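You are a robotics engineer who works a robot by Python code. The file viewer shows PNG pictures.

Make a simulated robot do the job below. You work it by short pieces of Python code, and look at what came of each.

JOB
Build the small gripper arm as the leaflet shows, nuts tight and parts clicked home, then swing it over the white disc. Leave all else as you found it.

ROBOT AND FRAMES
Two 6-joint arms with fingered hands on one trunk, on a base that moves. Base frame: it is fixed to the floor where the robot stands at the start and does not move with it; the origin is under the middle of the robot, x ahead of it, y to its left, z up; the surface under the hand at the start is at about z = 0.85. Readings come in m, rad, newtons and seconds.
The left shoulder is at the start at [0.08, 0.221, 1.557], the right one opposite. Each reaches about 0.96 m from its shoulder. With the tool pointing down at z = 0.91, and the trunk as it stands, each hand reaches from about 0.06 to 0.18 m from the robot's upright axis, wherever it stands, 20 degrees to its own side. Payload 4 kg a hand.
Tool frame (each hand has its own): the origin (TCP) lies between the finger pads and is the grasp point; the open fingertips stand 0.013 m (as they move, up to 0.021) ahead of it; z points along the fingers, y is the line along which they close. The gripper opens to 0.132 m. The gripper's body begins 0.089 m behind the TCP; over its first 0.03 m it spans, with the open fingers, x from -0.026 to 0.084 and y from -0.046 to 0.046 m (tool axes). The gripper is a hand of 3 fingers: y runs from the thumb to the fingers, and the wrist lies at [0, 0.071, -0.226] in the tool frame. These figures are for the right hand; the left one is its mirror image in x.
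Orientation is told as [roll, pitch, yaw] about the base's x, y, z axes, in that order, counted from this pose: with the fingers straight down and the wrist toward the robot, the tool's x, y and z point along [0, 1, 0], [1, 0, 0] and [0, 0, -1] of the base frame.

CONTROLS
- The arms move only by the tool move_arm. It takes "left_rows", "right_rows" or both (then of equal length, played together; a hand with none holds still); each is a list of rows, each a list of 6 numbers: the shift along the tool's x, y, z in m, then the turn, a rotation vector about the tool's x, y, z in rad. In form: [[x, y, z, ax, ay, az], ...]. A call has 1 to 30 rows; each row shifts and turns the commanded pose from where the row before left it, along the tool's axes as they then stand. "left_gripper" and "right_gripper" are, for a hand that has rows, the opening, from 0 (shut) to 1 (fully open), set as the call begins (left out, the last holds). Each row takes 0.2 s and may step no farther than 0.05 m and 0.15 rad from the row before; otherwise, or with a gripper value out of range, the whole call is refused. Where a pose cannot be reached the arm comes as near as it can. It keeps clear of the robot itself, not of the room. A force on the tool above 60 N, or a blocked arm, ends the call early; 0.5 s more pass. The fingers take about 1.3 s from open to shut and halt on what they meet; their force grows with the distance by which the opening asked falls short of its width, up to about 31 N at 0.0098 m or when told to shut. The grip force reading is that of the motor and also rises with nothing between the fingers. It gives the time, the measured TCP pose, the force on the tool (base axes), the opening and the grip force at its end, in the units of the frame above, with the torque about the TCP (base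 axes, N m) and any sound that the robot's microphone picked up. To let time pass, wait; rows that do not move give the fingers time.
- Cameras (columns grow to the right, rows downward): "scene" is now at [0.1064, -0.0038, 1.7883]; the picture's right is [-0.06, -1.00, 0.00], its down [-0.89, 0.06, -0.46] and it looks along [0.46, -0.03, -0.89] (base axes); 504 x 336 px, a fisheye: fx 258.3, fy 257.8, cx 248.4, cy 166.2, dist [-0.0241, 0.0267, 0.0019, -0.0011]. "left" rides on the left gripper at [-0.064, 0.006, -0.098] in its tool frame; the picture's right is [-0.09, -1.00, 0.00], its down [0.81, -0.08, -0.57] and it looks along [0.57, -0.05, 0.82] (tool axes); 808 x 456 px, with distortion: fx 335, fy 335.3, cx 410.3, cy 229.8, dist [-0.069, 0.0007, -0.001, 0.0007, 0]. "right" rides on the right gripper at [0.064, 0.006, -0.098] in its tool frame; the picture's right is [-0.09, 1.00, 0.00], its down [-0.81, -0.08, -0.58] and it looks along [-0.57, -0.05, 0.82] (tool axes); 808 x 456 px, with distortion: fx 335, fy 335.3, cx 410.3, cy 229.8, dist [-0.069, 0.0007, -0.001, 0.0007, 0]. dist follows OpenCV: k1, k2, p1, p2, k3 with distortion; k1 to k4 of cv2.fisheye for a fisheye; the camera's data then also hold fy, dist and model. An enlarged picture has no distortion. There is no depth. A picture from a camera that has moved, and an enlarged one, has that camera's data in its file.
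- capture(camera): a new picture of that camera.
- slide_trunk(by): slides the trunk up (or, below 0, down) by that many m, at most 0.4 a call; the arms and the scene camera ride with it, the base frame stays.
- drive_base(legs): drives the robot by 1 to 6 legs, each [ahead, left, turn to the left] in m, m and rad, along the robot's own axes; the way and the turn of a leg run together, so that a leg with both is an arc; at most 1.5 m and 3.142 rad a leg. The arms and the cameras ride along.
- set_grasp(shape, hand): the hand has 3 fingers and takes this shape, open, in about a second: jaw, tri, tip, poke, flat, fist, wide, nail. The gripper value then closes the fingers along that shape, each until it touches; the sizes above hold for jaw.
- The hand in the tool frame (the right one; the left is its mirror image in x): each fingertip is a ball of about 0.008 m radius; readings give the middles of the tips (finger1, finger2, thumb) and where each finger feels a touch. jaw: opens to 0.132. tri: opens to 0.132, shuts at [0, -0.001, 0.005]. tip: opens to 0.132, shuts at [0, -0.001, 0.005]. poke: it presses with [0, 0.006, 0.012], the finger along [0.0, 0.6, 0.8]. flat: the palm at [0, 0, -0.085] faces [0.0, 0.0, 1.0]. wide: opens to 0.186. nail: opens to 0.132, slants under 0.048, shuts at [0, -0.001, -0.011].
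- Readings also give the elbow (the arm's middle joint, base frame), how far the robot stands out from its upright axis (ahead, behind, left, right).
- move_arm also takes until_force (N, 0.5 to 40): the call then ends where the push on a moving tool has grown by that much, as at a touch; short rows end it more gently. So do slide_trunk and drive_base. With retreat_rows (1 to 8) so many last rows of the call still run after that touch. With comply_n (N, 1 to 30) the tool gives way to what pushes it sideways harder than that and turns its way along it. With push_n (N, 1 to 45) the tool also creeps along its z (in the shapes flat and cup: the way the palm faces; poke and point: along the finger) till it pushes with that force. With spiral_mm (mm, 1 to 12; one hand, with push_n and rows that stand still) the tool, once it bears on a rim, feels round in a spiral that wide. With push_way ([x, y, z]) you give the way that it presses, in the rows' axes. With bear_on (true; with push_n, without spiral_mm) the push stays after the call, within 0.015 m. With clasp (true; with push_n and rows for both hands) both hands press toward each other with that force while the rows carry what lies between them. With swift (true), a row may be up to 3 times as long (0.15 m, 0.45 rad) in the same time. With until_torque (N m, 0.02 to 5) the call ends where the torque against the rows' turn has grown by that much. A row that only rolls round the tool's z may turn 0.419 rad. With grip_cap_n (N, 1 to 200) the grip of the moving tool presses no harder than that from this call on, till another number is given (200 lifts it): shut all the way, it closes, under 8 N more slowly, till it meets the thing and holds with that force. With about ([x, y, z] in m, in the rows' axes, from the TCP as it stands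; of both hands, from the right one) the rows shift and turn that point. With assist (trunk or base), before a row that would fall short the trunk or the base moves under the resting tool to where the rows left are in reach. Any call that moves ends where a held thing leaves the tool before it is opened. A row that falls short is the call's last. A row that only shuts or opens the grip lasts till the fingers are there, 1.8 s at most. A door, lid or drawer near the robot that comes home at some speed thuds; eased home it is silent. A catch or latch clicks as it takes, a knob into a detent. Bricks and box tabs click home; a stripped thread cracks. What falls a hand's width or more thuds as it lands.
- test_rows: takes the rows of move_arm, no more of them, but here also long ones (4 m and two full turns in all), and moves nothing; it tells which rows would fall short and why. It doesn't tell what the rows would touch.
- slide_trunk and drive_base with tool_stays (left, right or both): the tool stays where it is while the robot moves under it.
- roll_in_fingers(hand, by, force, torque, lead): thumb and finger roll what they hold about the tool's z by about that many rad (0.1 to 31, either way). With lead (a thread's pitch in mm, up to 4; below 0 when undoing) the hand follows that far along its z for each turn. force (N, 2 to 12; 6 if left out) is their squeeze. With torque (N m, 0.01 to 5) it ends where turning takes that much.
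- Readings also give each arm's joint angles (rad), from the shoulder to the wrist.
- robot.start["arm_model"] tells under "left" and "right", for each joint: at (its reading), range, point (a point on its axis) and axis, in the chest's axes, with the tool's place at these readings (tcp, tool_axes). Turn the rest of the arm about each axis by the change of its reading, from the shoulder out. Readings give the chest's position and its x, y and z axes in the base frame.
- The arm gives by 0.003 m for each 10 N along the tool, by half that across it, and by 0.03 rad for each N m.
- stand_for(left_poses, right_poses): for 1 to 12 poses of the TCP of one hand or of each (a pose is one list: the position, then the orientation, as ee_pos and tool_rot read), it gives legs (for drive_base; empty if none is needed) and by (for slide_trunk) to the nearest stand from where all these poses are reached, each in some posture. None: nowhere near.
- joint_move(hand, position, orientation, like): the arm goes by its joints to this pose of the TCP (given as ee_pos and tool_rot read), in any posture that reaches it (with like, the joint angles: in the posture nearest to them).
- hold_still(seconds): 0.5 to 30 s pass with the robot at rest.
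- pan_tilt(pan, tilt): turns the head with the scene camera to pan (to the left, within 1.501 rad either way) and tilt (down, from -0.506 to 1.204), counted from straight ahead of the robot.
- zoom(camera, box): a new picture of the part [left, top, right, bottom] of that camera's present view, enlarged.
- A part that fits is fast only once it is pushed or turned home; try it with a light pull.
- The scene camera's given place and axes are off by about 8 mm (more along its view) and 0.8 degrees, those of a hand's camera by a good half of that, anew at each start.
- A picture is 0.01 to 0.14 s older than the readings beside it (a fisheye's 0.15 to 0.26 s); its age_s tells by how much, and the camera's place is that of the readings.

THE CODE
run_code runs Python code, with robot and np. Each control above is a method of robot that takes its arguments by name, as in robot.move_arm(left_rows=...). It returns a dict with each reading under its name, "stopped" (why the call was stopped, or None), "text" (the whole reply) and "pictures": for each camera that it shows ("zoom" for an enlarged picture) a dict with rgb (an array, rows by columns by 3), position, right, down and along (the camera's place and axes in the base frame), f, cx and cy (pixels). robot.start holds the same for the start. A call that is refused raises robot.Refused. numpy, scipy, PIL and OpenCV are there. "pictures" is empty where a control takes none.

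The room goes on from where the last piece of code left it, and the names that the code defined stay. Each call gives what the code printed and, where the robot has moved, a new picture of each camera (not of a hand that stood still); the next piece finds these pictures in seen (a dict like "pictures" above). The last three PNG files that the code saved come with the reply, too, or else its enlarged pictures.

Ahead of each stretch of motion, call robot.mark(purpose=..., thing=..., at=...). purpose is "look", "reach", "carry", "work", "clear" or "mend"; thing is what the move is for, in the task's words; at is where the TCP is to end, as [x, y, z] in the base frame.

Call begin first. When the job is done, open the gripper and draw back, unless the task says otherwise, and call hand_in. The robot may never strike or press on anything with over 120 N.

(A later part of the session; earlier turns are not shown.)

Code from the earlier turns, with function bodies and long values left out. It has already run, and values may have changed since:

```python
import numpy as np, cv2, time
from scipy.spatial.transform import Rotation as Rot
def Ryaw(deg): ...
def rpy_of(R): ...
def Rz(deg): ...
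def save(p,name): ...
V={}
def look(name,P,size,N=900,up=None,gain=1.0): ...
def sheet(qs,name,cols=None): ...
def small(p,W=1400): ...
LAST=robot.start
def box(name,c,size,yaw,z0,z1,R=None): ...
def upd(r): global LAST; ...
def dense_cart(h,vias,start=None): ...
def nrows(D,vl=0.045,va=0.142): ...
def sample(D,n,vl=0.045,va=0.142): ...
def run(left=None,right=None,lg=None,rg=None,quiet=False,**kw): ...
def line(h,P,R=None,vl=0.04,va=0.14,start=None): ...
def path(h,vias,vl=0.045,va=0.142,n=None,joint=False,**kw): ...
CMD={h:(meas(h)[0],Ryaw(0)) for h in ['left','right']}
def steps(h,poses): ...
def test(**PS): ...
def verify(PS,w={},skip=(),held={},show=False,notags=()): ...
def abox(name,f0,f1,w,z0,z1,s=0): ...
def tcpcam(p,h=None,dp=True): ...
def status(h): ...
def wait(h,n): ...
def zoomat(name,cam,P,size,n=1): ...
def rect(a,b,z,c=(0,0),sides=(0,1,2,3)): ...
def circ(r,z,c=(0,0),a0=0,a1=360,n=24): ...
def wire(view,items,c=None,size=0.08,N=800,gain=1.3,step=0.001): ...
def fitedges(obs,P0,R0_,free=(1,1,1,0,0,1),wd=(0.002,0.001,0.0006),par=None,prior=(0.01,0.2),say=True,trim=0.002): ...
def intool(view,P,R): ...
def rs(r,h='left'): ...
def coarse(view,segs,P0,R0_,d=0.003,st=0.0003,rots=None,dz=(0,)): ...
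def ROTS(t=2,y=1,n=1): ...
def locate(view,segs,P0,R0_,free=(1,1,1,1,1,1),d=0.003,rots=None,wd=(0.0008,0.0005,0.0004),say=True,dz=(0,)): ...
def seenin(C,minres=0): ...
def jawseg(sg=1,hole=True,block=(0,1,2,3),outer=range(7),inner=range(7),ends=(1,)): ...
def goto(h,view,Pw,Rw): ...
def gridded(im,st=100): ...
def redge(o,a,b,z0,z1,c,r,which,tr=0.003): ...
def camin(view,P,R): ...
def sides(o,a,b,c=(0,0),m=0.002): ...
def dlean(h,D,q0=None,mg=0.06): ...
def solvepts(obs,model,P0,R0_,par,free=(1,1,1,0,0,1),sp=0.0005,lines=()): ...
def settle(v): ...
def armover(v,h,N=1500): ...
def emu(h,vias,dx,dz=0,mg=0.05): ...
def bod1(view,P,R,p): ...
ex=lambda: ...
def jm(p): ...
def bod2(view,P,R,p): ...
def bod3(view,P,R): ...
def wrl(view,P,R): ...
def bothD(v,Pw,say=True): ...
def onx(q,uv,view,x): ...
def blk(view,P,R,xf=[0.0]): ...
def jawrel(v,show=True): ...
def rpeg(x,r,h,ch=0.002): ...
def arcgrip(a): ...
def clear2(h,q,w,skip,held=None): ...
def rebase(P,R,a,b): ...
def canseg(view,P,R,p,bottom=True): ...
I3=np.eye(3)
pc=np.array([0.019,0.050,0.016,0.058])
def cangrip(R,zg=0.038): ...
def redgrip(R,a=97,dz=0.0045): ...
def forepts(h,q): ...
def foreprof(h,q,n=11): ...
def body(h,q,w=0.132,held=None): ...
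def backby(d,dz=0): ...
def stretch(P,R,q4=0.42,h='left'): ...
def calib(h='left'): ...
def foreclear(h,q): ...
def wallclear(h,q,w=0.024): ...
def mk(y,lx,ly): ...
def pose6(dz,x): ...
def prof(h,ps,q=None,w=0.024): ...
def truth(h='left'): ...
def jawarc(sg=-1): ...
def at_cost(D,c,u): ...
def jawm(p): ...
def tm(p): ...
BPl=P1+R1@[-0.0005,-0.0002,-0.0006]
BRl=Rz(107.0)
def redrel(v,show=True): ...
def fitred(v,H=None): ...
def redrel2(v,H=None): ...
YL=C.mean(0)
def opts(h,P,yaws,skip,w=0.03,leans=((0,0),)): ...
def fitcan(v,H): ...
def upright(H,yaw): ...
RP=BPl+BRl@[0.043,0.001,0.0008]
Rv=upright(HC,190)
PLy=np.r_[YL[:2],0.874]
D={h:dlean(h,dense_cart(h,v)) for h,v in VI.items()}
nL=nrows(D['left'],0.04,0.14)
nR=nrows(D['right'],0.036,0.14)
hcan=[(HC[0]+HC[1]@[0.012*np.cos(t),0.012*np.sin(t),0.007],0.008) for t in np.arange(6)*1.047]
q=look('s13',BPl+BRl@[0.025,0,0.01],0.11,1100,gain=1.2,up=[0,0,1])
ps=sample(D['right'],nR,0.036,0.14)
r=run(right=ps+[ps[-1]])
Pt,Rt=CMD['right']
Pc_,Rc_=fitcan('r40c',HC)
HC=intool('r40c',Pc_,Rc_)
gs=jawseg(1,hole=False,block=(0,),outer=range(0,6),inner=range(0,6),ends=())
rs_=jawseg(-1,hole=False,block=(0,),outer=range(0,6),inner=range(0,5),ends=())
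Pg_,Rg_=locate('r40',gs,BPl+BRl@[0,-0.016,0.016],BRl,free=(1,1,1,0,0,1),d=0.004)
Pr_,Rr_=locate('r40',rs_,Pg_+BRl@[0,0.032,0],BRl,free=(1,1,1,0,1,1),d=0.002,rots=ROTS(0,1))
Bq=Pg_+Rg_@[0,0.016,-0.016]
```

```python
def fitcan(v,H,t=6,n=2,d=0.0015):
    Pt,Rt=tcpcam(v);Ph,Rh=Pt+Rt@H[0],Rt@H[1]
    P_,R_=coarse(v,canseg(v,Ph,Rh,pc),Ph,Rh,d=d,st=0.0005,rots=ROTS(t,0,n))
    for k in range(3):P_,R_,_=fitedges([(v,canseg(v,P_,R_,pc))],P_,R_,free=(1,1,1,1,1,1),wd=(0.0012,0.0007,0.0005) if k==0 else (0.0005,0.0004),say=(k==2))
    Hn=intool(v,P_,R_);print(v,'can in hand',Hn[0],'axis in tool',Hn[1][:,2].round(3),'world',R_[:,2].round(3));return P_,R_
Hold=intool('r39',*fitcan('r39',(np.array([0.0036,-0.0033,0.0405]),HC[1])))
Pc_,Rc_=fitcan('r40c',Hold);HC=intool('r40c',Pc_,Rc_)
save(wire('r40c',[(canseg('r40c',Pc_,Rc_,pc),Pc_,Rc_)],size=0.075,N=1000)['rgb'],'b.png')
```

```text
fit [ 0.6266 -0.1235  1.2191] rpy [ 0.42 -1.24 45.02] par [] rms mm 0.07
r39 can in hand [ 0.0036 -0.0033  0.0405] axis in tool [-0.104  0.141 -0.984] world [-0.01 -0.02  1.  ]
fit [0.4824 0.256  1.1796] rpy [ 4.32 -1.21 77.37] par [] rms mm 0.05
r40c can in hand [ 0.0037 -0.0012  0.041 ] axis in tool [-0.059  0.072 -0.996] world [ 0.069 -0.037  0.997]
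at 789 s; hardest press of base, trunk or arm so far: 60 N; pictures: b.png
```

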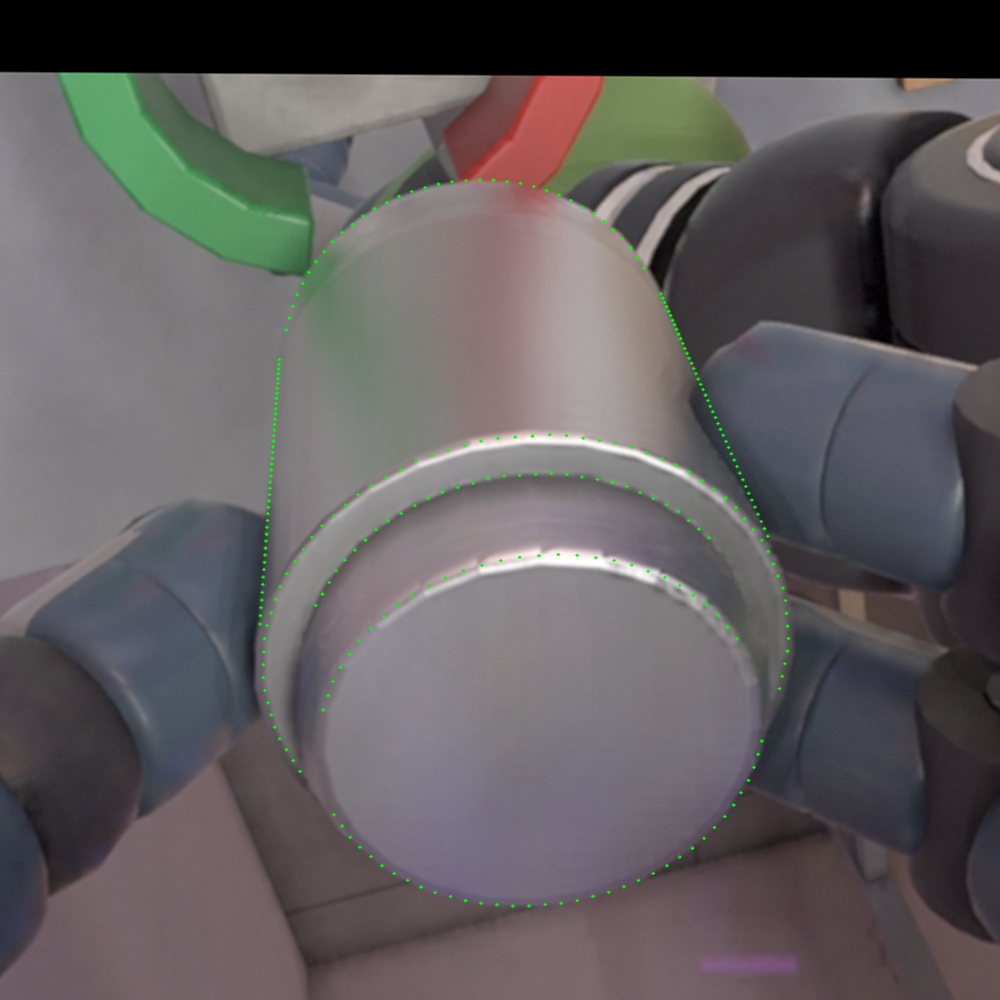

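```python
PegF=Bq+Rg_@[0.0418,-0.0001,0];Rgq=Rg_;print(PegF,RP)
def canaim(v,H,Pb):
    Pt,Rt=tcpcam(v);a=Rt@H[1][:,2];w_=np.cross(a,[0,0,1]);Rn=Rot.from_rotvec(w_/np.linalg.norm(w_)*np.arccos(a[2])).as_matrix()@Rt
    return goto('right',v,Pb-Rn@H[0],Rn)
Pc,Rc=canaim('r40c',HC,PegF+[0,0,0.0215]);P0,R0c=CMD['right'];print(Pc-P0,np.degrees(rpy_of(Rc)))
ps=path('right',[(P0+(Pc-P0)*[0.7,0.7,0.35],Rc),(Pc,Rc)],vl=0.01,va=0.04);test(right=ps)
r=run(right=ps+[ps[-1]]*2,until_force=3)
def canrel(v,t=2):
    global HC
    Pt,Rt=CMD['right'];zoomat(v+'c','right',Pt+Rt@[0,0,0.008],0.06,n=1);settle(v+'c');Pc_,Rc_=fitcan(v+'c',HC,t=t,n=1,d=0.001);HC=intool(v+'c',Pc_,Rc_)
    zoomat(v,'right',PegF+Rgq@[-0.022,0,0.016],0.06,n=1);settle(v)
    gs=jawseg(1,hole=True,block=(0,1,3),outer=range(0,3),inner=range(0,1),ends=(0,))
    Pg2,Rg2=locate(v,gs,Pg_,Rg_,free=(1,1,1,0,0,0),d=0.002,say=False);F=PegF+Pg2-Pg_
    print('green shift',(Rgq.T@(Pg2-Pg_)*1000).round(2),'can bottom minus peg foot',(Rgq.T@(Pc_-F)*1000).round(2),'| unshifted',(Rgq.T@(Pc_-PegF)*1000).round(2),'tilt',np.degrees(Rgq.T@Rc_[:,2])[:2].round(2))
    sheet([wire(v,[(gs,Pg2,Rg2,(255,0,255)),(canseg(v,Pc_,Rc_,pc),Pc_,Rc_),(circ(0.0186,0.016),F,Rgq,(255,255,0))],c=PegF+Rgq@[-0.015,0,0.016],size=0.085,N=900,gain=1.2),wire(v+'c',[(canseg(v+'c',Pc_,Rc_,pc),Pc_,Rc_)],size=0.085,N=900)],'a.png');return Pc_,Rc_,F
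Pc_,Rc_,F_=canrel('r41')
```

```text
[0.4964 0.2285 1.1472] [0.4935 0.2311 1.1459]
[ 0.0112 -0.026  -0.0107] [  -3.2259   -4.5916 -169.8829]
every row is in reach

t=791.0 stopped: None {'left_mean force': [-0.05, 0.1, 0.15], 'right_mean force': [-0.74, 0.03, -0.59], 'right_touch': [[0.0096, 0.0191, 0.0035], [-0.0092, 0.0168, 0.004], [0.0001, -0.0175, 0.0038]], "right joints allow a turn about the tool's z of": [0.524, -0.524], 'hardest press of base, trunk or arm so far': '60 N', 'stops so far': 1}
  right [0.4984 0.2286 1.2092] [  -3.27   -4.47 -170.  ] err mm [-1.8  0.8  1.3] F [-0.4, 0.5, -0.8] M [-0.01, 0.02, -0.03] w 0.0308 grip 31.3 q [-0.93  0.47  1.73 -0.43 -1.72 -2.43] chest z 1.5862
fit [0.4971 0.2275 1.1674] rpy [ 0.19  0.48 76.84] par [] rms mm 0.07
r41c can in hand [ 0.0038 -0.0013  0.0408] axis in tool [-0.06   0.073 -0.996] world [0.005 0.007 1.   ]
green shift [ 0.48  0.58 -3.53] can bottom minus peg foot [-1.61 -0.87 23.8 ] | unshifted [-1.13 -0.29 20.27] tilt [ 0.31 -0.42]
at 791 s; hardest press of base, trunk or arm so far: 60 N; pictures: scene, right, a.png
```

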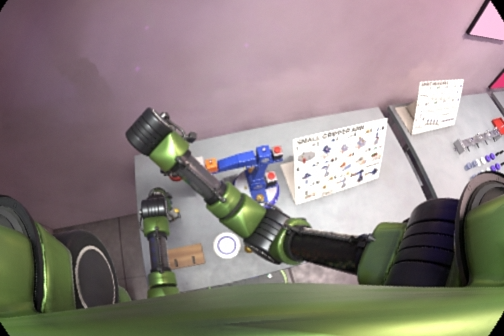

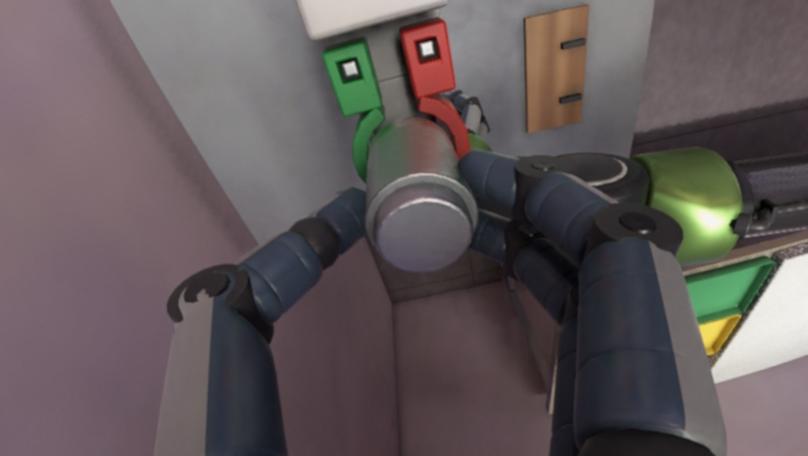

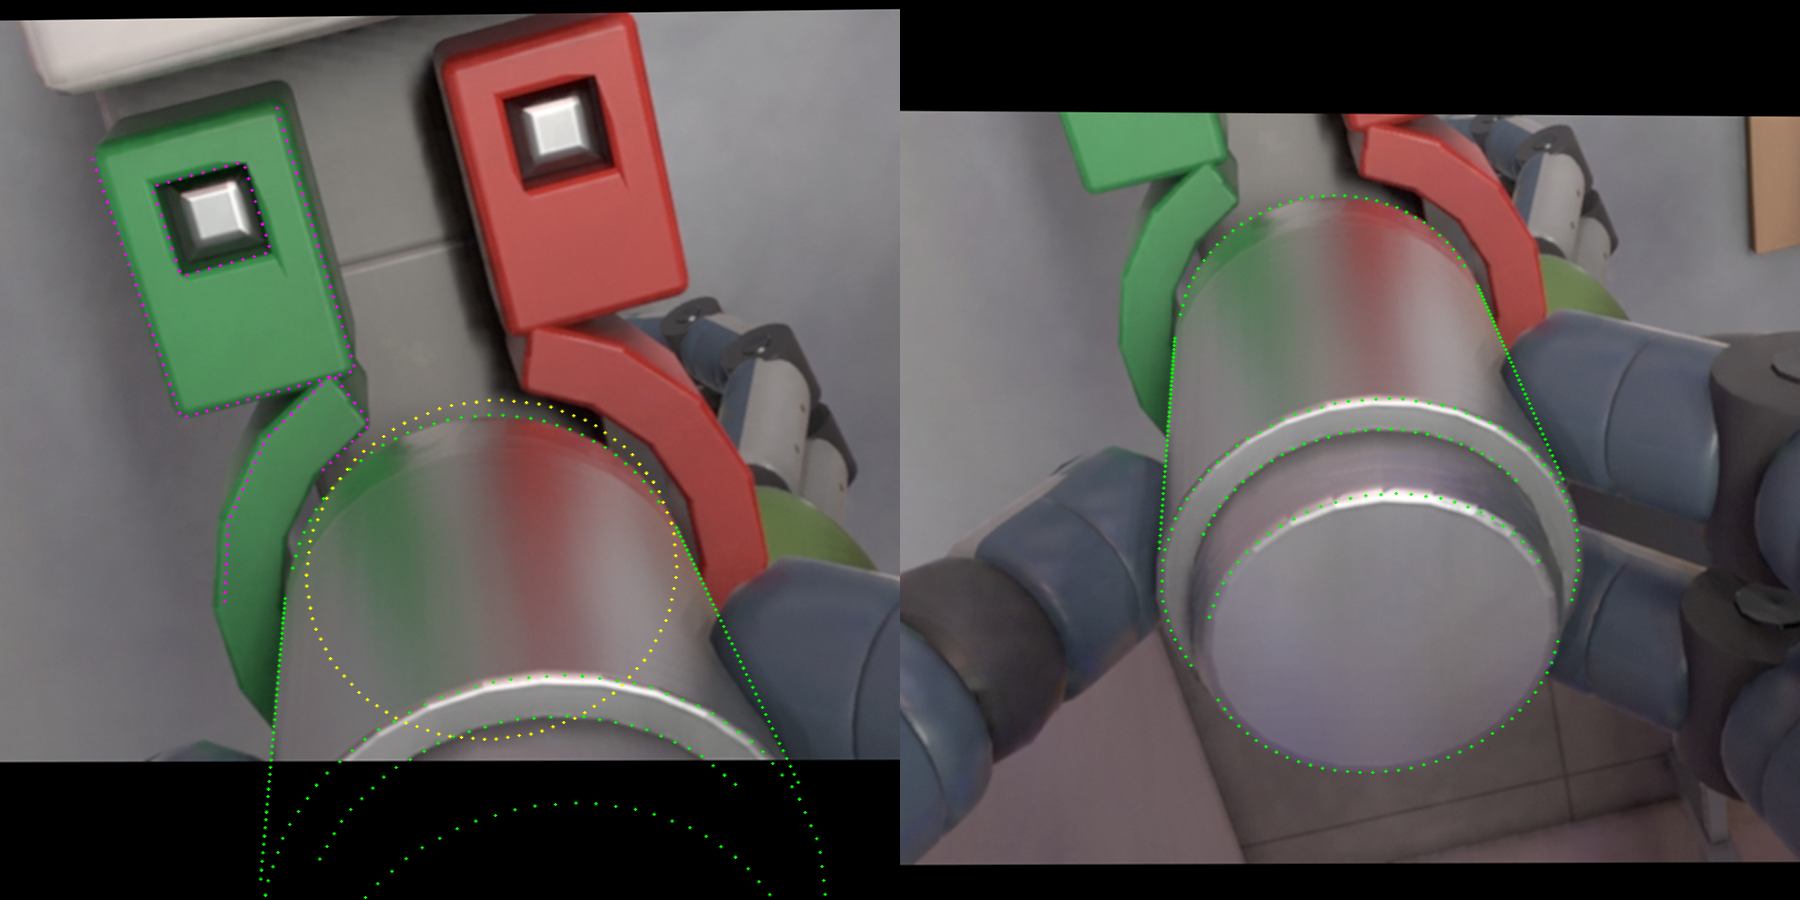

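```python
Bq2=PegF-Rgq@[0.0418,0,0]
qa=look('r41',Bq2+Rgq@[0,0.016,0.0138],0.016,700,gain=1.0);qb=look('r41',Bq2+Rgq@[0,-0.016,0.0138],0.016,700,gain=1.0)
sheet([gridded(qb['rgb']),gridded(qa['rgb'])],'a.png')
```

```text
at 791 s; hardest press of base, trunk or arm so far: 60 N; pictures: a.png
```

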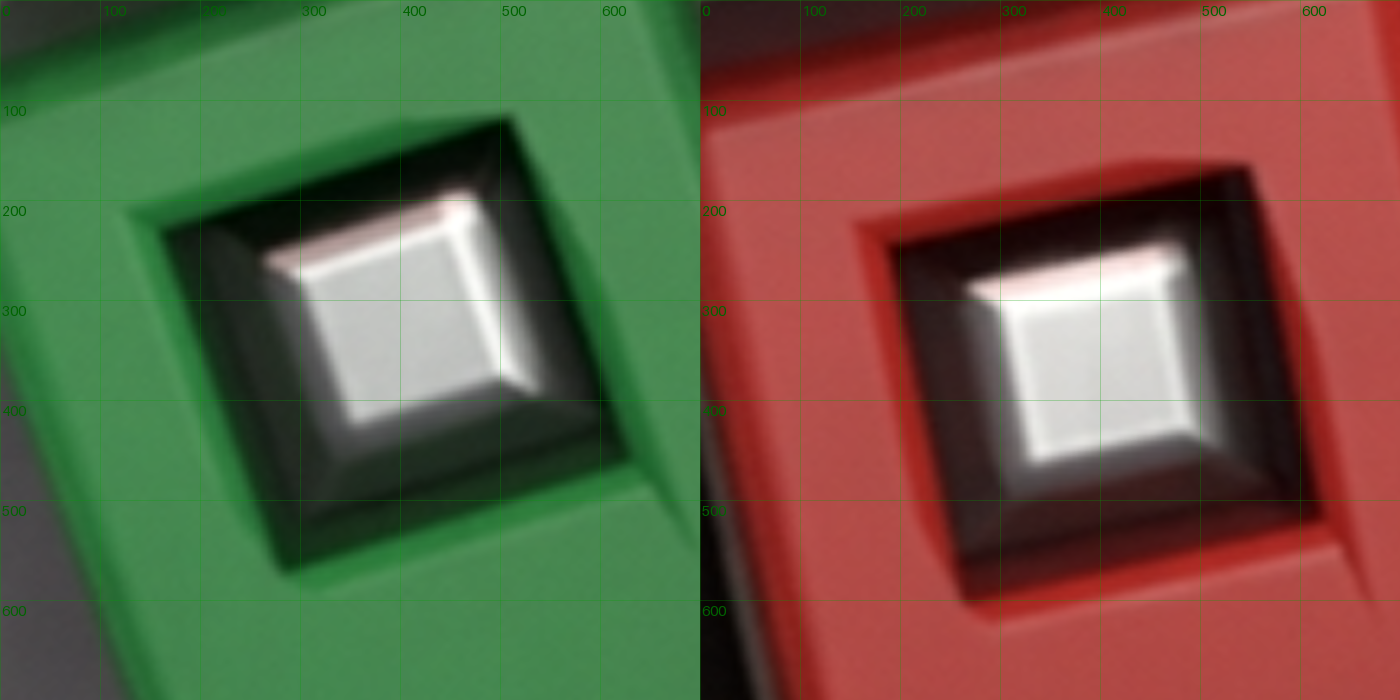

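```python
ob_=[(qb,'RtBR',(301,277)),(qb,'RtBL',(452,227)),(qb,'RtFL',(504,378)),(qb,'RtFR',(351,428)),(qa,'LtBR',(301,307)),(qa,'LtBL',(462,275)),(qa,'LtFL',(492,432)),(qa,'LtFR',(331,465))]
P1,R1,p1,_=solvepts([(q,n,np.array(u,float)) for q,n,u in ob_],tm,Bq2,Rgq,[0.004,0.016,0.0086],sp=1e-6)
F=P1+R1@[0.0418,0,0];print(Rgq.T@(F-PegF)*1000,'can bottom minus peg foot',R1.T@(Pc_-F)*1000)
```

```text
pose [0.5086 0.1891 1.1456] [  0.     0.   107.27] par [ 3.76 16.    8.6 ] sd [0.02 0.03 0.15 0.83 0.02 5.   5.  ] views {'r41': array([ 0., -0., -0.])} res px 3.1
[ 0.5871  0.0436 -1.5314] can bottom minus peg foot [-1.7097 -0.3759 21.8055]
at 791 s; hardest press of base, trunk or arm so far: 60 N; pictures: none, as the robot has not moved
```

```python
robot.mark(purpose='work',thing='press the grey can onto the round peg',at=[0.498,0.23,1.187])
PegF=F;Rgq=R1;Pg_=P1+R1@[0,-0.016,0.016];Rg_=R1
P0,R0c=CMD['right'];Pn=P0+R1@[0.0018,0.0004,0]
ps=[(Pn-[0,0,0.0005],R0c)]+[(Pn-[0,0,0.0005+0.0012*(i+1)],R0c) for i in range(21)]
r=run(right=ps,until_force=3);rs(r,'right')
Pc_,Rc_,F_=canrel('r42')
```

```text
t=795.6 stopped: stopped in row 20 (right hand): the force on the tool changed by as much as was asked; the commanded pose now lies on the row's line, as far along as the tool got {'right_touch': [[0.0095, 0.0188, 0.0042], [-0.0079, 0.0176, 0.0039], [0.0003, -0.0169, 0.0041]], "right joints allow a turn about the tool's z of": [0.698, -0.524], 'heard': 'snap', 'hardest press of base, trunk or arm so far': '60 N', 'stops so far': 1, 'stopped in row 20 (right hand)': "the force on the tool changed by as much as was asked; the commanded pose now lies on the row's line, as far along as the tool got"}
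  right [0.4964 0.2308 1.1881] [  -3.27   -4.41 -170.  ] err mm [-2.9  1.4  5.9] F [-0.4, 2.2, 0.9] M [0.05, -0.06, -0.01] w 0.0309 grip 31.3 q [-0.93  0.44  1.71 -0.43 -1.67 -2.4 ] chest z 1.5862
t 795.6 z [0.4964, 0.2308, 1.1881] F [-0.4, 2.2, 0.9] mean None M [0.05, -0.06, -0.01] heard snap stopped in row 20 (right hand): the force on the tool change
fit [0.4957 0.2298 1.1466] rpy [-0.13  0.04 75.18] par [] rms mm 0.07
r42c can in hand [ 0.0036 -0.0015  0.0409] axis in tool [-0.057  0.078 -0.995] world [-0.002  0.001  1.   ]
green shift [ 0.74  0.2  -1.23] can bottom minus peg foot [0.15 0.1  2.24] | unshifted [0.89 0.3  1.02] tilt [0.1  0.09]
at 796 s; hardest press of base, trunk or arm so far: 60 N; pictures: scene, right, a.png
```

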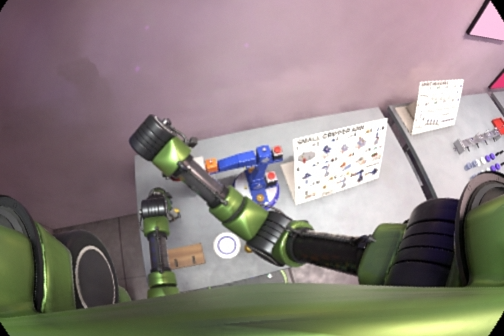

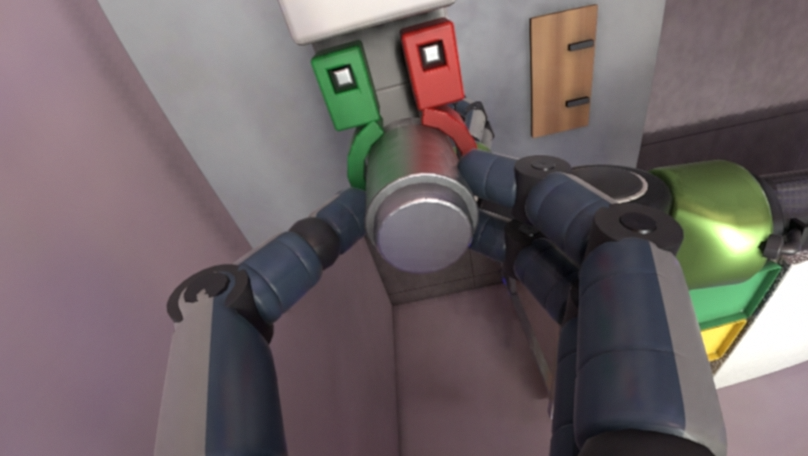

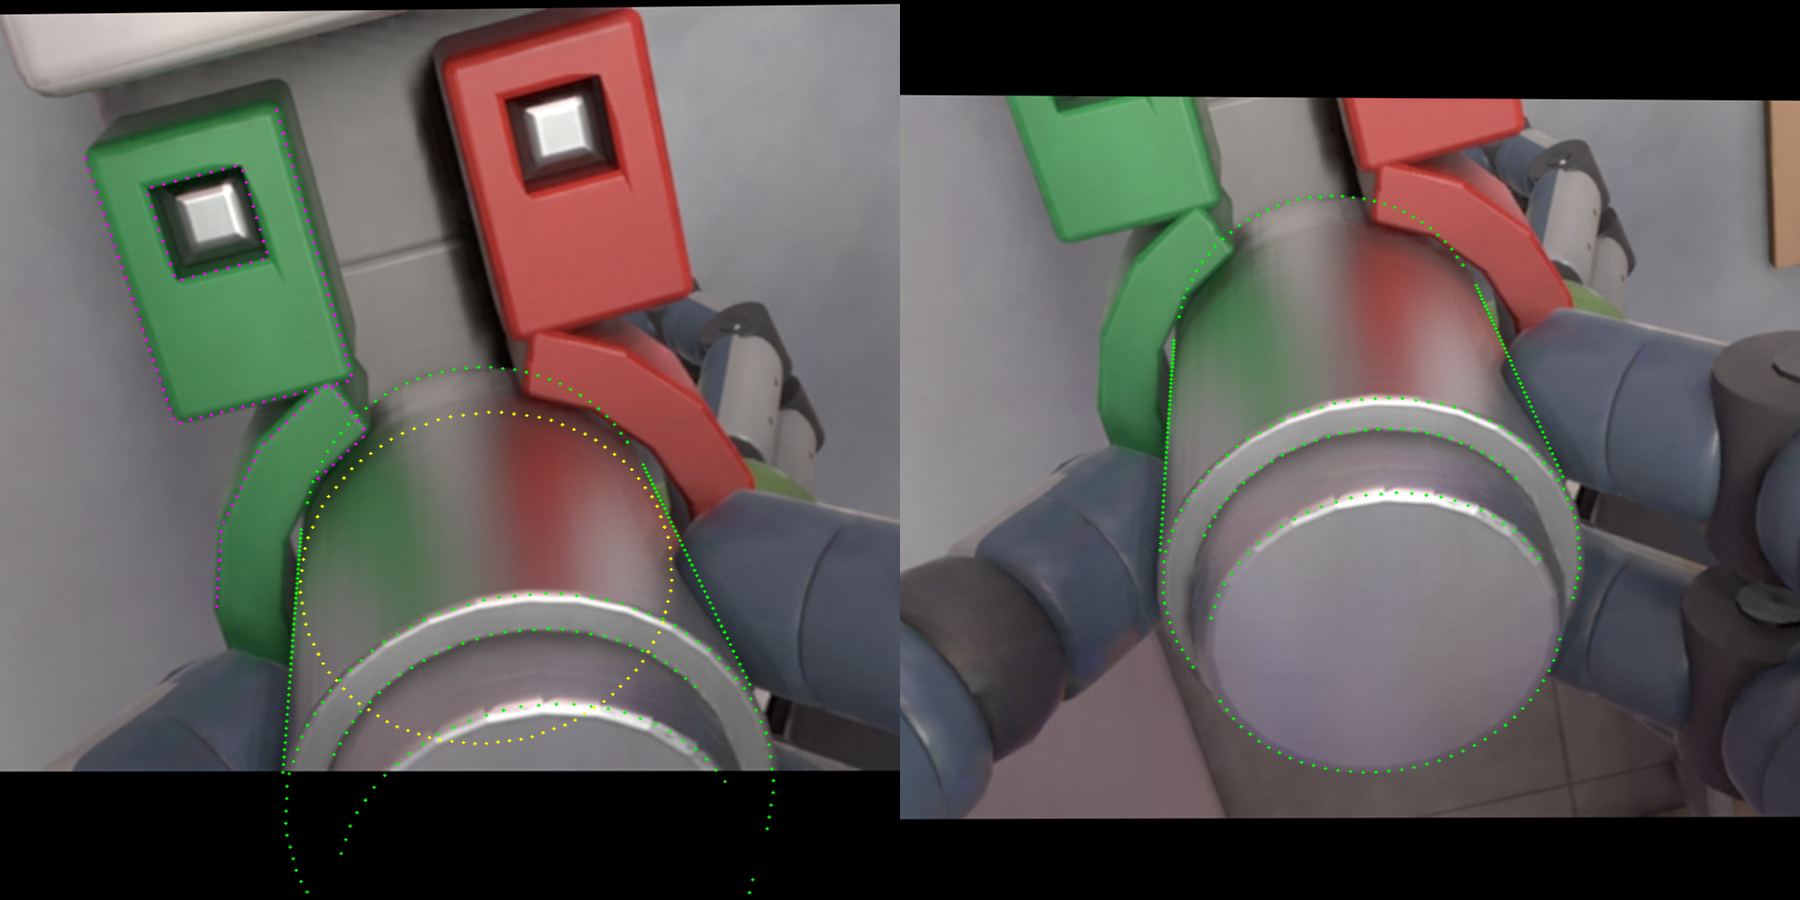

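```python
CanP=Pc_.copy()
robot.mark(purpose='work',thing='light pull on the grey can',at=[0.496,0.231,1.191])
CMD['right']=(np.r_[CMD['right'][0][:2],1.1872],CMD['right'][1]);P0,R0c=CMD['right'];Pn=P0+Rgq@[0.0004,0,0]
ps=[(Pn+[0,0,0.0015],R0c),(Pn+[0,0,0.003],R0c)]+[(Pn+[0,0,0.003],R0c)]*3
r=run(right=ps);rs(r,'right')
LID=np.array([0.3315,-0.0008,0.851])
zoomat('l80','left',LID+[0,0,0.012],0.06,n=1);settle('l80')
print(seenin(LID+[0,0,0.012]) if 0 else '')
qs=[look(v,LID+[0,0,0.012],0.07,600,gain=1.4) for v in('l80','s11','s7')];sheet([gridded(q['rgb']) for q in qs],'a.png')
```

```text
t=796.7 stopped: None {'left_mean force': [-0.2, 0.07, -0.27], 'right_mean force': [-0.11, 0.18, -4.1], 'right_touch': [[0.0099, 0.0196, 0.0035], [-0.0083, 0.0174, 0.0039], [0.0003, -0.0169, 0.004]], "right joints allow a turn about the tool's z of": [0.698, -0.698], 'hardest press of base, trunk or arm so far': '60 N', 'stops so far': 1}
  right [0.4966 0.2304 1.1912] [  -3.27   -4.47 -170.  ] err mm [-2.6  0.6  1. ] F [0.3, -0.3, -4.4] M [0.0, -0.08, -0.03] w 0.0309 grip 30.5 q [-0.94  0.45  1.71 -0.43 -1.68 -2.4 ] chest z 1.5862
t 796.7 z [0.4966, 0.2304, 1.1912] F [0.3, -0.3, -4.4] mean [-0.11, 0.18, -4.1] M [0.0, -0.08, -0.03] heard None
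at 797 s; hardest press of base, trunk or arm so far: 60 N; pictures: scene, a.png
```

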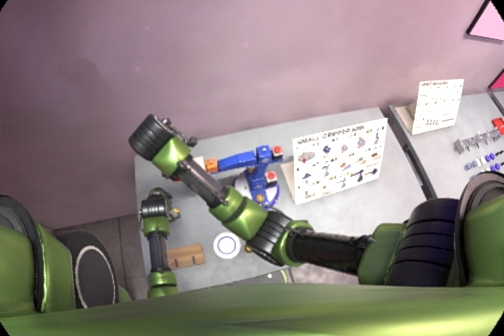

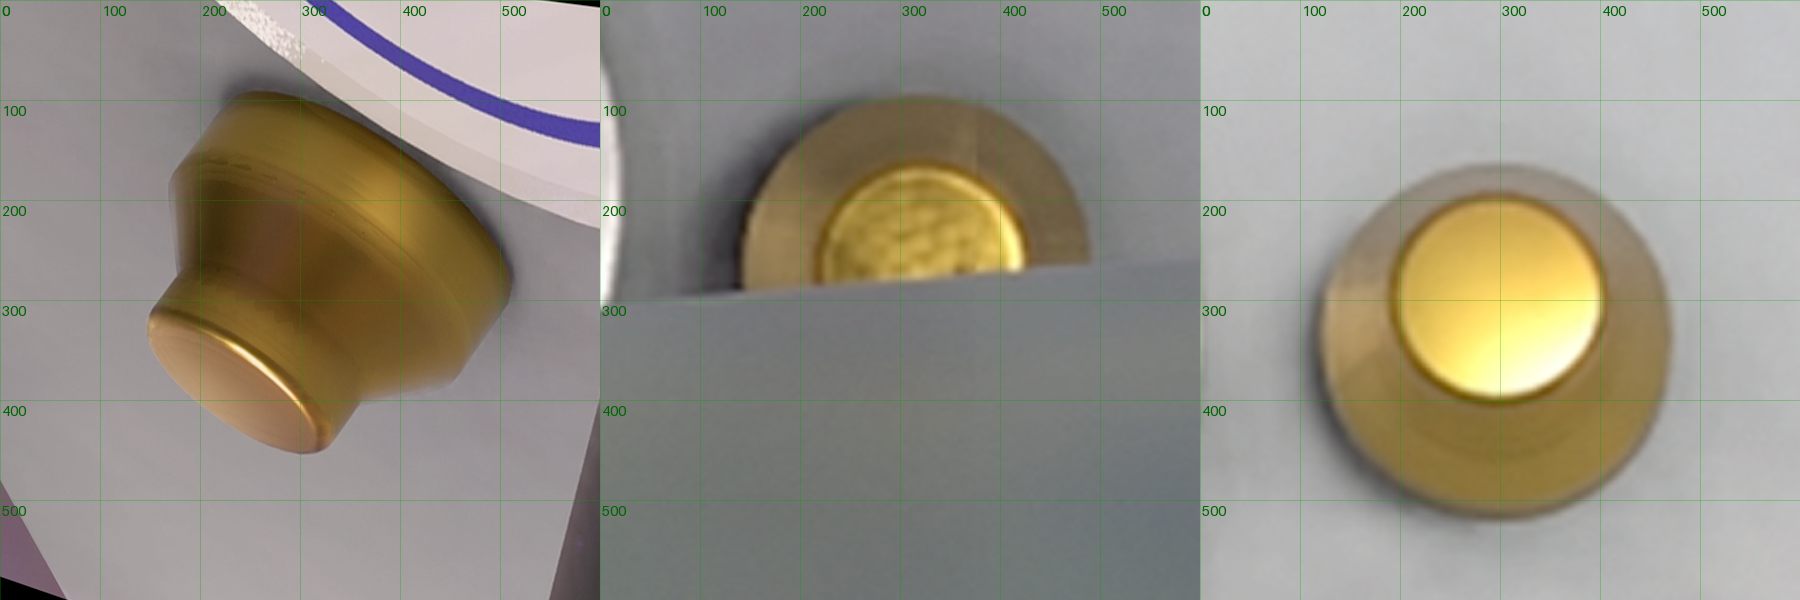

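```python
def revseg(view,P,R,rings,walls):
    """rings: (radius, height, half angle, near side?); walls: (radius0,z0,radius1,z1)"""
    o=camin(view,P,R);a=np.degrees(np.arctan2(o[1],o[0]));d=np.hypot(o[0],o[1]);S=[]
    for r_,z,ha,near in rings:c=a if near else a+180;S+=circ(r_,z,a0=c-ha,a1=c+ha,n=max(4,int(ha/6)))
    for r0,z0,r1,z1 in walls:
        b=np.degrees(np.arccos(min(1,r0/d)))
        for s in(1,-1):t=np.radians(a+s*b);S.append(((r0*np.cos(t),r0*np.sin(t),z0),(r1*np.cos(t),r1*np.sin(t),z1)))
    return S
def lidseg(v,P,R,p):
    Rs,h1,Rk,h2,h3=p;return revseg(v,P,R,[(Rs-0.0002,0.0006,80,1),(Rs,h1,75,1),(Rk-0.0003,h3-0.0005,80,1),(Rk-0.0004,h3-0.0003,80,0)],[(Rs,0.001,Rs,h1-0.001),(Rk,h2+0.001,Rk,h3-0.001)])
pl=np.array([0.02,0.0115,0.0125,0.0195,0.0275]);L0=np.array([0.3315,-0.0008,0.8475])
P_,_=coarse('l80',lidseg('l80',L0,I3,pl),L0,I3,d=0.006,st=0.0005)
P_,_,pl2=fitedges([('l80',lambda p:lidseg('l80',P_,I3,p))],P_,I3,free=(1,1,0,0,0,0),par=pl,wd=(0.002,0.001,0.0006,0.0005))
a_=wire('l80',[(lidseg('l80',P_,I3,pl2),P_,I3)],size=0.06,N=800,gain=1.5)
def lampseg(v,P,R,p,foot=True):
    w,h1,Rc_,h2,Rt_,h3=p;o=camin(v,P,R);vis=sides(o,w,w)
    S=revseg(v,P,R,[(Rc_,h1,60,1),(Rt_,h3,180,1)],[(Rc_,h1+0.002,Rc_,h2)])
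    S+=redge(o,w,w,0,h1,(0,0),0.0012,['b%d'%k for k in vis]+['v%d'%k for k in range(4) if (k in vis)!=((k-1)%4 in vis)])
    return S
pm_=np.array([0.0216,0.011,0.0095,0.023,0.0072,0.027]);Y0=np.r_[YL[:2],0.849];RY=Rz(89)
Py,Ry=coarse('l79',lampseg('l79',Y0,RY,pm_),Y0,RY,d=0.004,st=0.0004)
Py,Ry,pm2=fitedges([('l79',lambda p:lampseg('l79',Py,Ry,p))],Py,Ry,free=(1,1,0,0,0,1),par=pm_,wd=(0.0015,0.001,0.0006,0.0004))
sheet([a_,wire('l79',[(lampseg('l79',Py,Ry,pm2),Py,Ry),(rect(pm2[0],pm2[0],pm2[1]),Py,Ry,(255,0,255))],size=0.05,N=800,gain=1.5)],'a.png')
```

```text
fit [ 0.331  -0.0022  0.8475] rpy [0. 0. 0.] par [20.45 13.69 12.81 19.5  28.8 ] rms mm 0.05
fit [0.4509 0.303  0.849 ] rpy [ 0.    0.   90.44] par [21.12 15.22  9.43 23.    6.64 31.61] rms mm 0.03
at 797 s; hardest press of base, trunk or arm so far: 60 N; pictures: a.png
```

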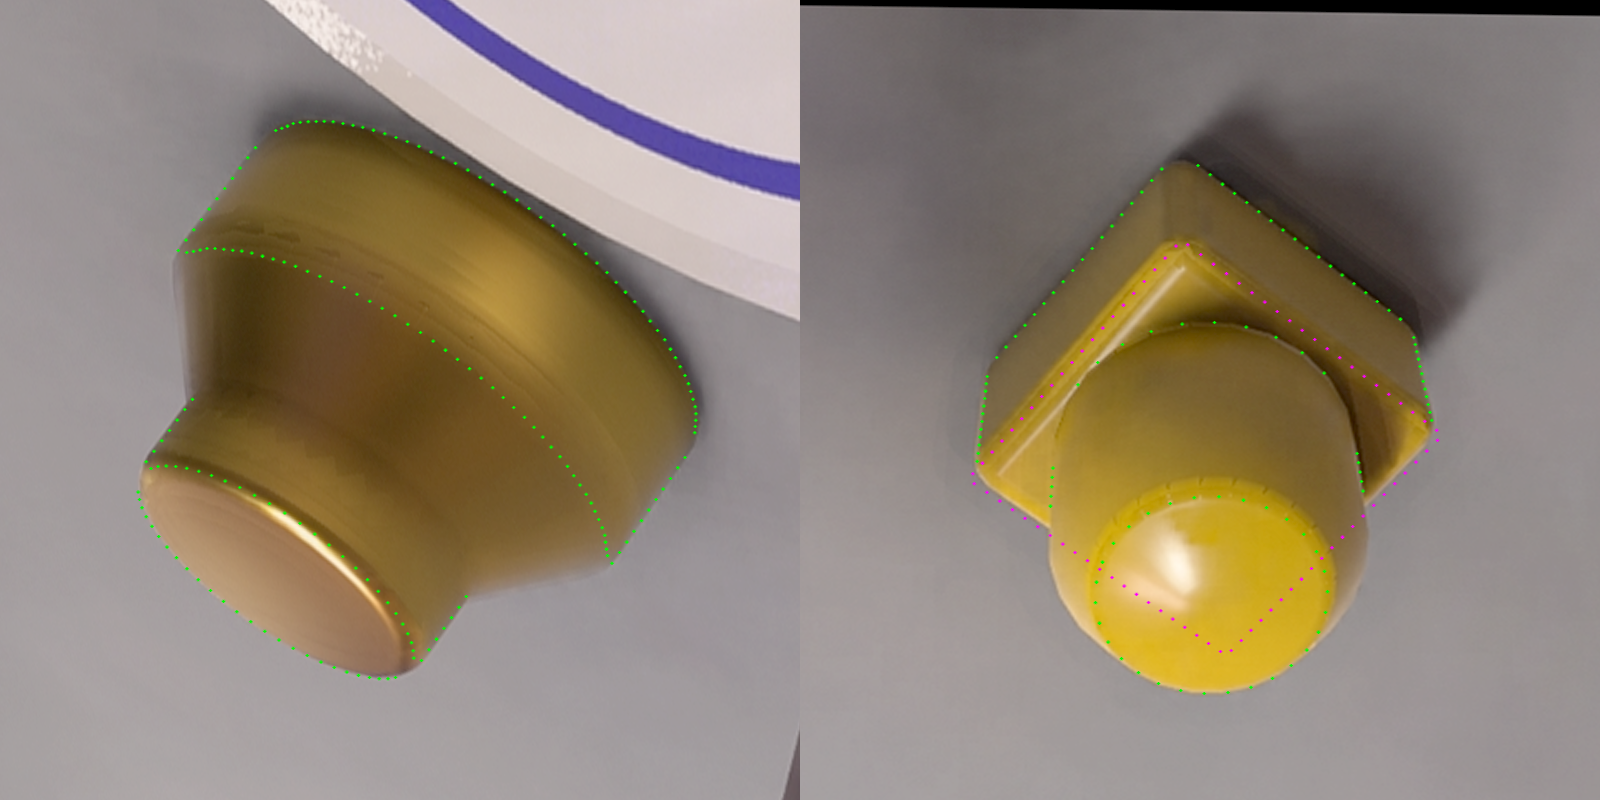

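```python
pl=np.array([0.0201,0.013,0.0126,0.021,0.0284]);pm_=np.array([0.021,0.0148,0.0094,0.025,0.0066,0.0313]);Py0,Ry0=Py.copy(),Ry.copy()
abox('m_can',0.237,0.276,0.038,1.135,1.206);upd(LAST)
LID=np.array([0.332,-0.001,0.851]);box('lid',LID[:2],(0.04,0.04),0,0.85,0.88)
P0,R0c=CMD['right'];RL_=Ryaw(180)
up=wait('right',2)+[(P0+[0,0,z],R0c) for z in(0.004,0.014,0.028)]
sv_=CMD['right'];CMD['right']=up[-1]
vs=[(P0+[-0.012,-0.012,0.05],R0c),([0.43,0.13,1.215],Ryaw(187)),([0.37,0.04,1.09],Ryaw(183)),(LID+[0,0,0.05],RL_)]
D=dlean('right',dense_cart('right',vs));CMD['right']=sv_
D=[(P0,R0c)]+[(P0+[0,0,z],R0c) for z in np.linspace(0.002,0.026,8)]+D
ps=wait('right',2)+sample(D,nrows(D,0.042,0.14),0.042,0.14)
verify({'right':ps},w={'right':0.058},skip=('table',),show=True)
```

```text
0 [0.4992 0.2298 1.1902] [  -3.   -5. -170.] [-0.92  0.45  1.69 -0.42 -1.67 -2.41] True 0.34 (0.0058, 'm_can', 'tip')
1 [0.4992 0.2298 1.1902] [  -3.   -5. -170.] [-0.92  0.45  1.69 -0.42 -1.67 -2.41] True 0.34 (0.0058, 'm_can', 'tip')
2 [0.4992 0.2298 1.1981] [  -3.   -5. -170.] [-0.92  0.46  1.7  -0.42 -1.68 -2.42] True 0.32 (0.0058, 'm_can', 'tip')
3 [0.498  0.2287 1.2213] [  -3.   -5. -170.] [-0.92  0.49  1.73 -0.43 -1.74 -2.44] True 0.27 (0.0119, 'm_can', 'tip')
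4 [0.4796 0.2082 1.2395] [  -3.   -4. -170.] [-0.94  0.46  1.85 -0.45 -1.82 -2.47] True 0.19 (0.0178, 'm_can', 'tip')
5 [0.4584 0.1759 1.2323] [  -2.   -2. -171.] [-0.97  0.36  1.98 -0.51 -1.85 -2.48] True 0.16 (0.0261, 'm_can', 'tip')
6 [0.4387 0.1437 1.2213] [  -0.   -0. -172.] [-1.    0.26  2.09 -0.58 -1.86 -2.48] True 0.15 (0.0374, 'm_body', 'tip')
7 [0.4196 0.114  1.2042] [   0.    0. -174.] [-1.01  0.15  2.18 -0.6  -1.85 -2.45] True 0.15 (0.0447, 'm_body', 'tip')
8 [0.4036 0.0891 1.1783] [   0.    0. -175.] [-1.03  0.04  2.23 -0.61 -1.82 -2.39] True 0.19 (0.0632, 'm_body', 'tip')
9 [0.39   0.0681 1.148 ] [   0.    0. -176.] [-1.04 -0.06  2.24 -0.61 -1.75 -2.32] True 0.25 (0.0787, 'm_wr', 'finger')
10 [0.3779 0.0504 1.1149] [   0.    0. -176.] [-1.05 -0.16  2.23 -0.61 -1.68 -2.24] True 0.33 (0.0923, 'm_fore1', 'finger')
11 [0.367  0.0364 1.0798] [   0.    0. -177.] [-1.07 -0.24  2.19 -0.62 -1.6  -2.15] True 0.38 (0.1067, 'm_fore1', 'finger')
12 [0.3571 0.0243 1.0437] [   0.    0. -178.] [-1.09 -0.3   2.13 -0.63 -1.52 -2.05] True 0.43 (0.1117, 'handle', 'tip')
13 [0.3484 0.014  1.0067] [   0.    0. -179.] [-1.11 -0.34  2.06 -0.64 -1.44 -1.96] True 0.51 (0.0877, 'handle', 'tip')
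14 [0.3411 0.0059 0.9689] [   0.    0. -179.] [-1.13 -0.37  1.96 -0.66 -1.37 -1.86] True 0.6 (0.0739, 'handle', 'tip')
15 [0.3355 0.0009 0.9322] [   0.    0. -180.] [-1.14 -0.37  1.86 -0.68 -1.3  -1.77] True 0.71 (0.0411, 'lid', 'tip')
16 [ 0.3328 -0.0007  0.9088] [   0.    0. -180.] [-1.15 -0.36  1.78 -0.7  -1.26 -1.72] True 0.72 (0.0208, 'lid', 'tip')
17 [ 0.332 -0.001  0.901] [   0.    0. -180.] [-1.15 -0.35  1.76 -0.7  -1.24 -1.7 ] True 0.71 (0.0153, 'lid', 'tip')
right 18 rows; joint margin 0.15, largest joint step 0.13 bad [] clearance (0.0058, 'm_can', 'tip', 0) end q [-1.15 -0.35  1.76 -0.7  -1.24 -1.7 ]
arm to arm 0.0422 [(np.float64(0.0394), np.float64(0.0477))]
every row is in reach
at 797 s; hardest press of base, trunk or arm so far: 60 N; pictures: scene
```

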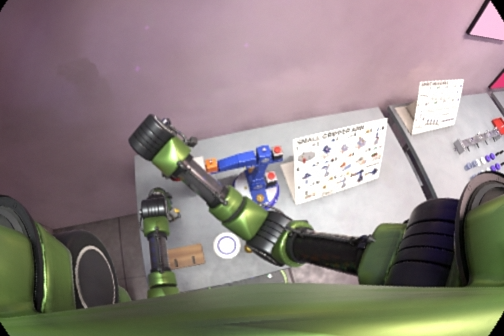

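```python
robot.mark(purpose='clear',thing='grey can',at=[0.49,0.22,1.24])
ps2=[(P+[0,0,0.005*np.exp(-((i-4.5)/1.5)**2)],R) for i,(P,R) in enumerate(ps)];print(steps('right',ps2))
robot.mark(purpose='reach',thing='gold lid',at=[0.332,-0.001,0.866])
r=run(right=ps2+[ps2[-1]],rg=0.058/0.132);print([l for l in r['text'].split('\n') if 'lean' in l or 'heard' in l])
zoomat('r43','right',LID+[0,0,0.014],0.05,n=1);settle('r43')
P_,_=coarse('r43',lidseg('r43',LID,I3,pl),LID,I3,d=0.005,st=0.0005)
P_,_,_=fitedges([('r43',lidseg('r43',P_,I3,pl))],P_,I3,free=(1,1,1,0,0,0),wd=(0.001,0.0006,0.0005))
save(wire('r43',[(lidseg('r43',P_,I3,pl),P_,I3)],size=0.06,N=900,gain=1.3)['rgb'],'a.png');status('right')
zoomat('s14','scene',BPl+BRl@[0.02,0,0.02],0.12,n=1);save(look('s14',BPl+BRl@[0.02,0,0.02],0.14,900,gain=1.2,up=[0,0,1])['rgb'],'b.png')
```

```text
(np.float64(0.0402), np.float64(0.0477))
t=803.7 stopped: None {"right joints allow a turn about the tool's z of": [1.222, -0.873], 'hardest press of base, trunk or arm so far': '60 N', 'stops so far': 1}
  right [0.3282 0.0017 0.9045] [  -0.11    0.17 -179.98] err mm [-3.8  2.7  3.5] F [-0.9, -0.2, -0.8] M [0.0, 0.01, -0.01] w 0.0573 grip 0.0 q [-1.18 -0.35  1.76 -0.71 -1.26 -1.68] chest z 1.5864
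[]
fit [ 0.3314 -0.0018  0.8515] rpy [0. 0. 0.] par [] rms mm 0.13
right cam tcp [0.3308 0.002  0.9011] [ -0.13   0.23 179.98] | read [0.3282 0.0017 0.9045] [  -0.11    0.17 -179.98] | cmd [ 0.332 -0.001  0.901] [   0.    0. -180.] | cam-cmd [-1.2  3.   0.1] read-cmd [-3.8  2.7  3.5]
at 804 s; hardest press of base, trunk or arm so far: 60 N; pictures: scene, right, a.png, b.png
```

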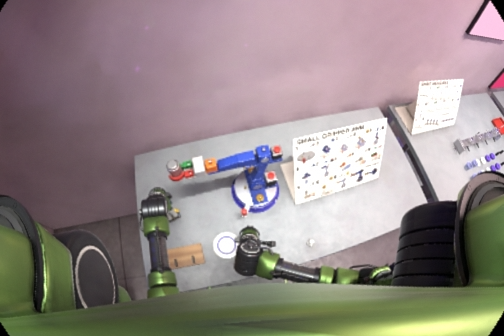

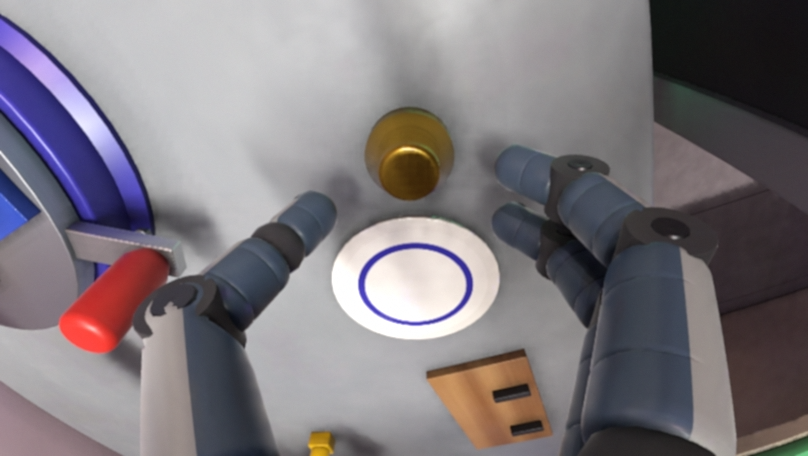

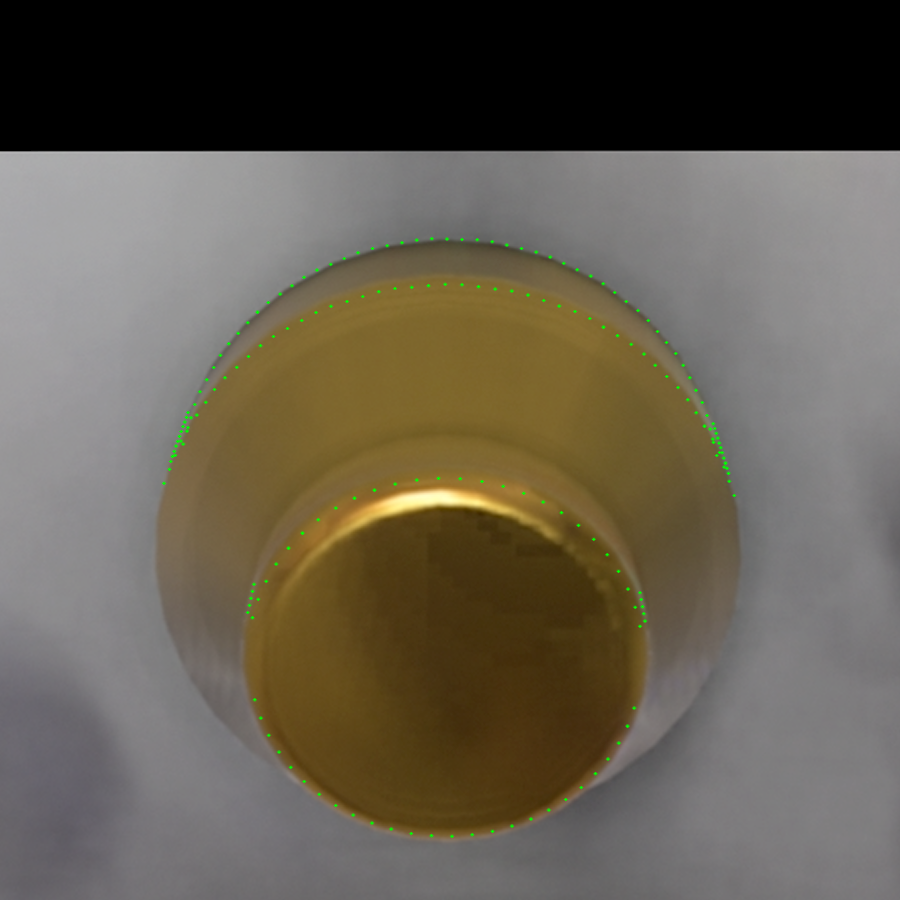

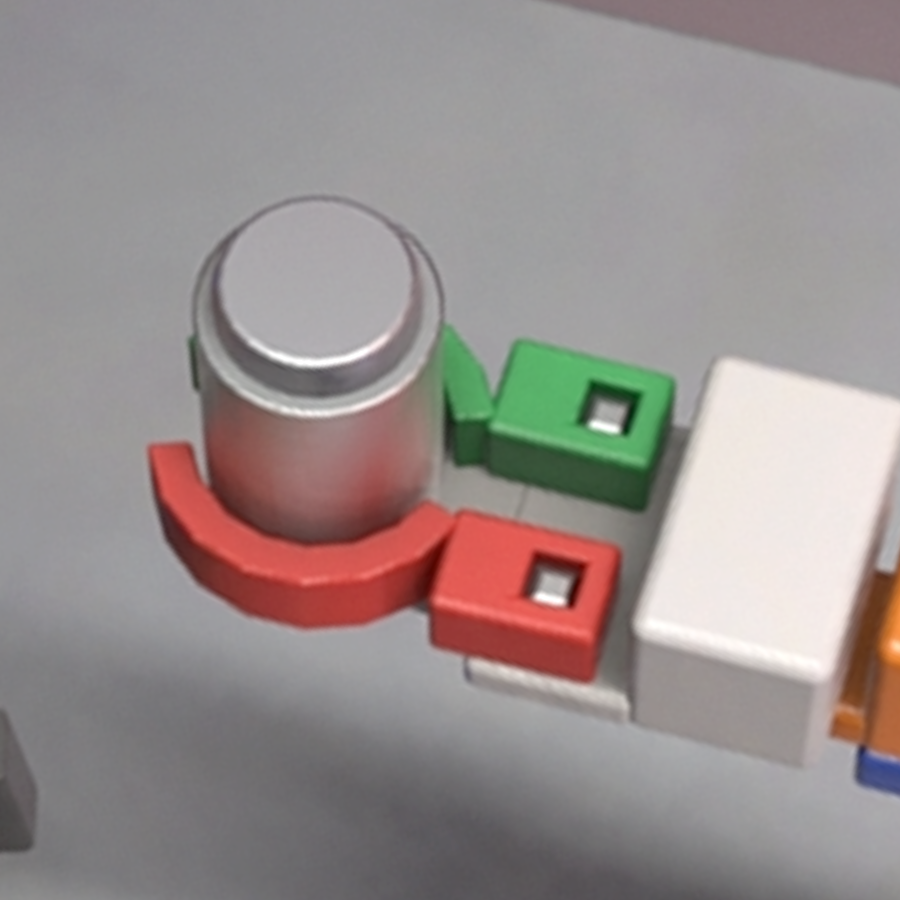

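```python
LID=P_.copy();Pc,Rc=goto('right','r43',LID+[0,0,0.0142]-RL_@[0,0.001,0],RL_)
ps=line('right',Pc+[0,0,0.005],Rc,vl=0.012)+[(Pc+[0,0,z],Rc) for z in(0.003,0.0015,0.0005,0,0)]
r=run(right=ps,until_force=2.5);rs(r,'right');print(r.get('right_touch'))
zoomat('r44','right',LID+[0,0,0.014],0.055,n=1);settle('r44')
P_,_=locate('r44',lidseg('r44',LID,I3,pl),LID,I3,free=(1,1,1,0,0,0),d=0.002);print('lid in tool',intool('r44',P_,I3)[0])
save(wire('r44',[(lidseg('r44',P_,I3,pl),P_,I3)],size=0.085,N=900,gain=1.3)['rgb'],'a.png')
```

```text
t=806.1 stopped: None {"right joints allow a turn about the tool's z of": [1.745, -0.873], 'hardest press of base, trunk or arm so far': '60 N', 'stops so far': 1}
  right [ 0.3334 -0.0032  0.8657] [ -0.11  -0.29 179.97] err mm [-1.5  1.4  1.8] F [0.5, 0.4, 0.3] M [0.0, -0.01, 0.04] w 0.0573 grip 0.1 q [-1.15 -0.33  1.63 -0.72 -1.17 -1.63] chest z 1.5864
t 806.1 z [0.3334, -0.0032, 0.8657] F [0.5, 0.4, 0.3] mean None M [0.0, -0.01, 0.04] heard None 
None
fit [ 0.3317 -0.0017  0.8504] rpy [0. 0. 0.] par [] rms mm 0.07
lid in tool [-0.0017  0.0017  0.0151]
at 806 s; hardest press of base, trunk or arm so far: 60 N; pictures: scene, right, a.png
```

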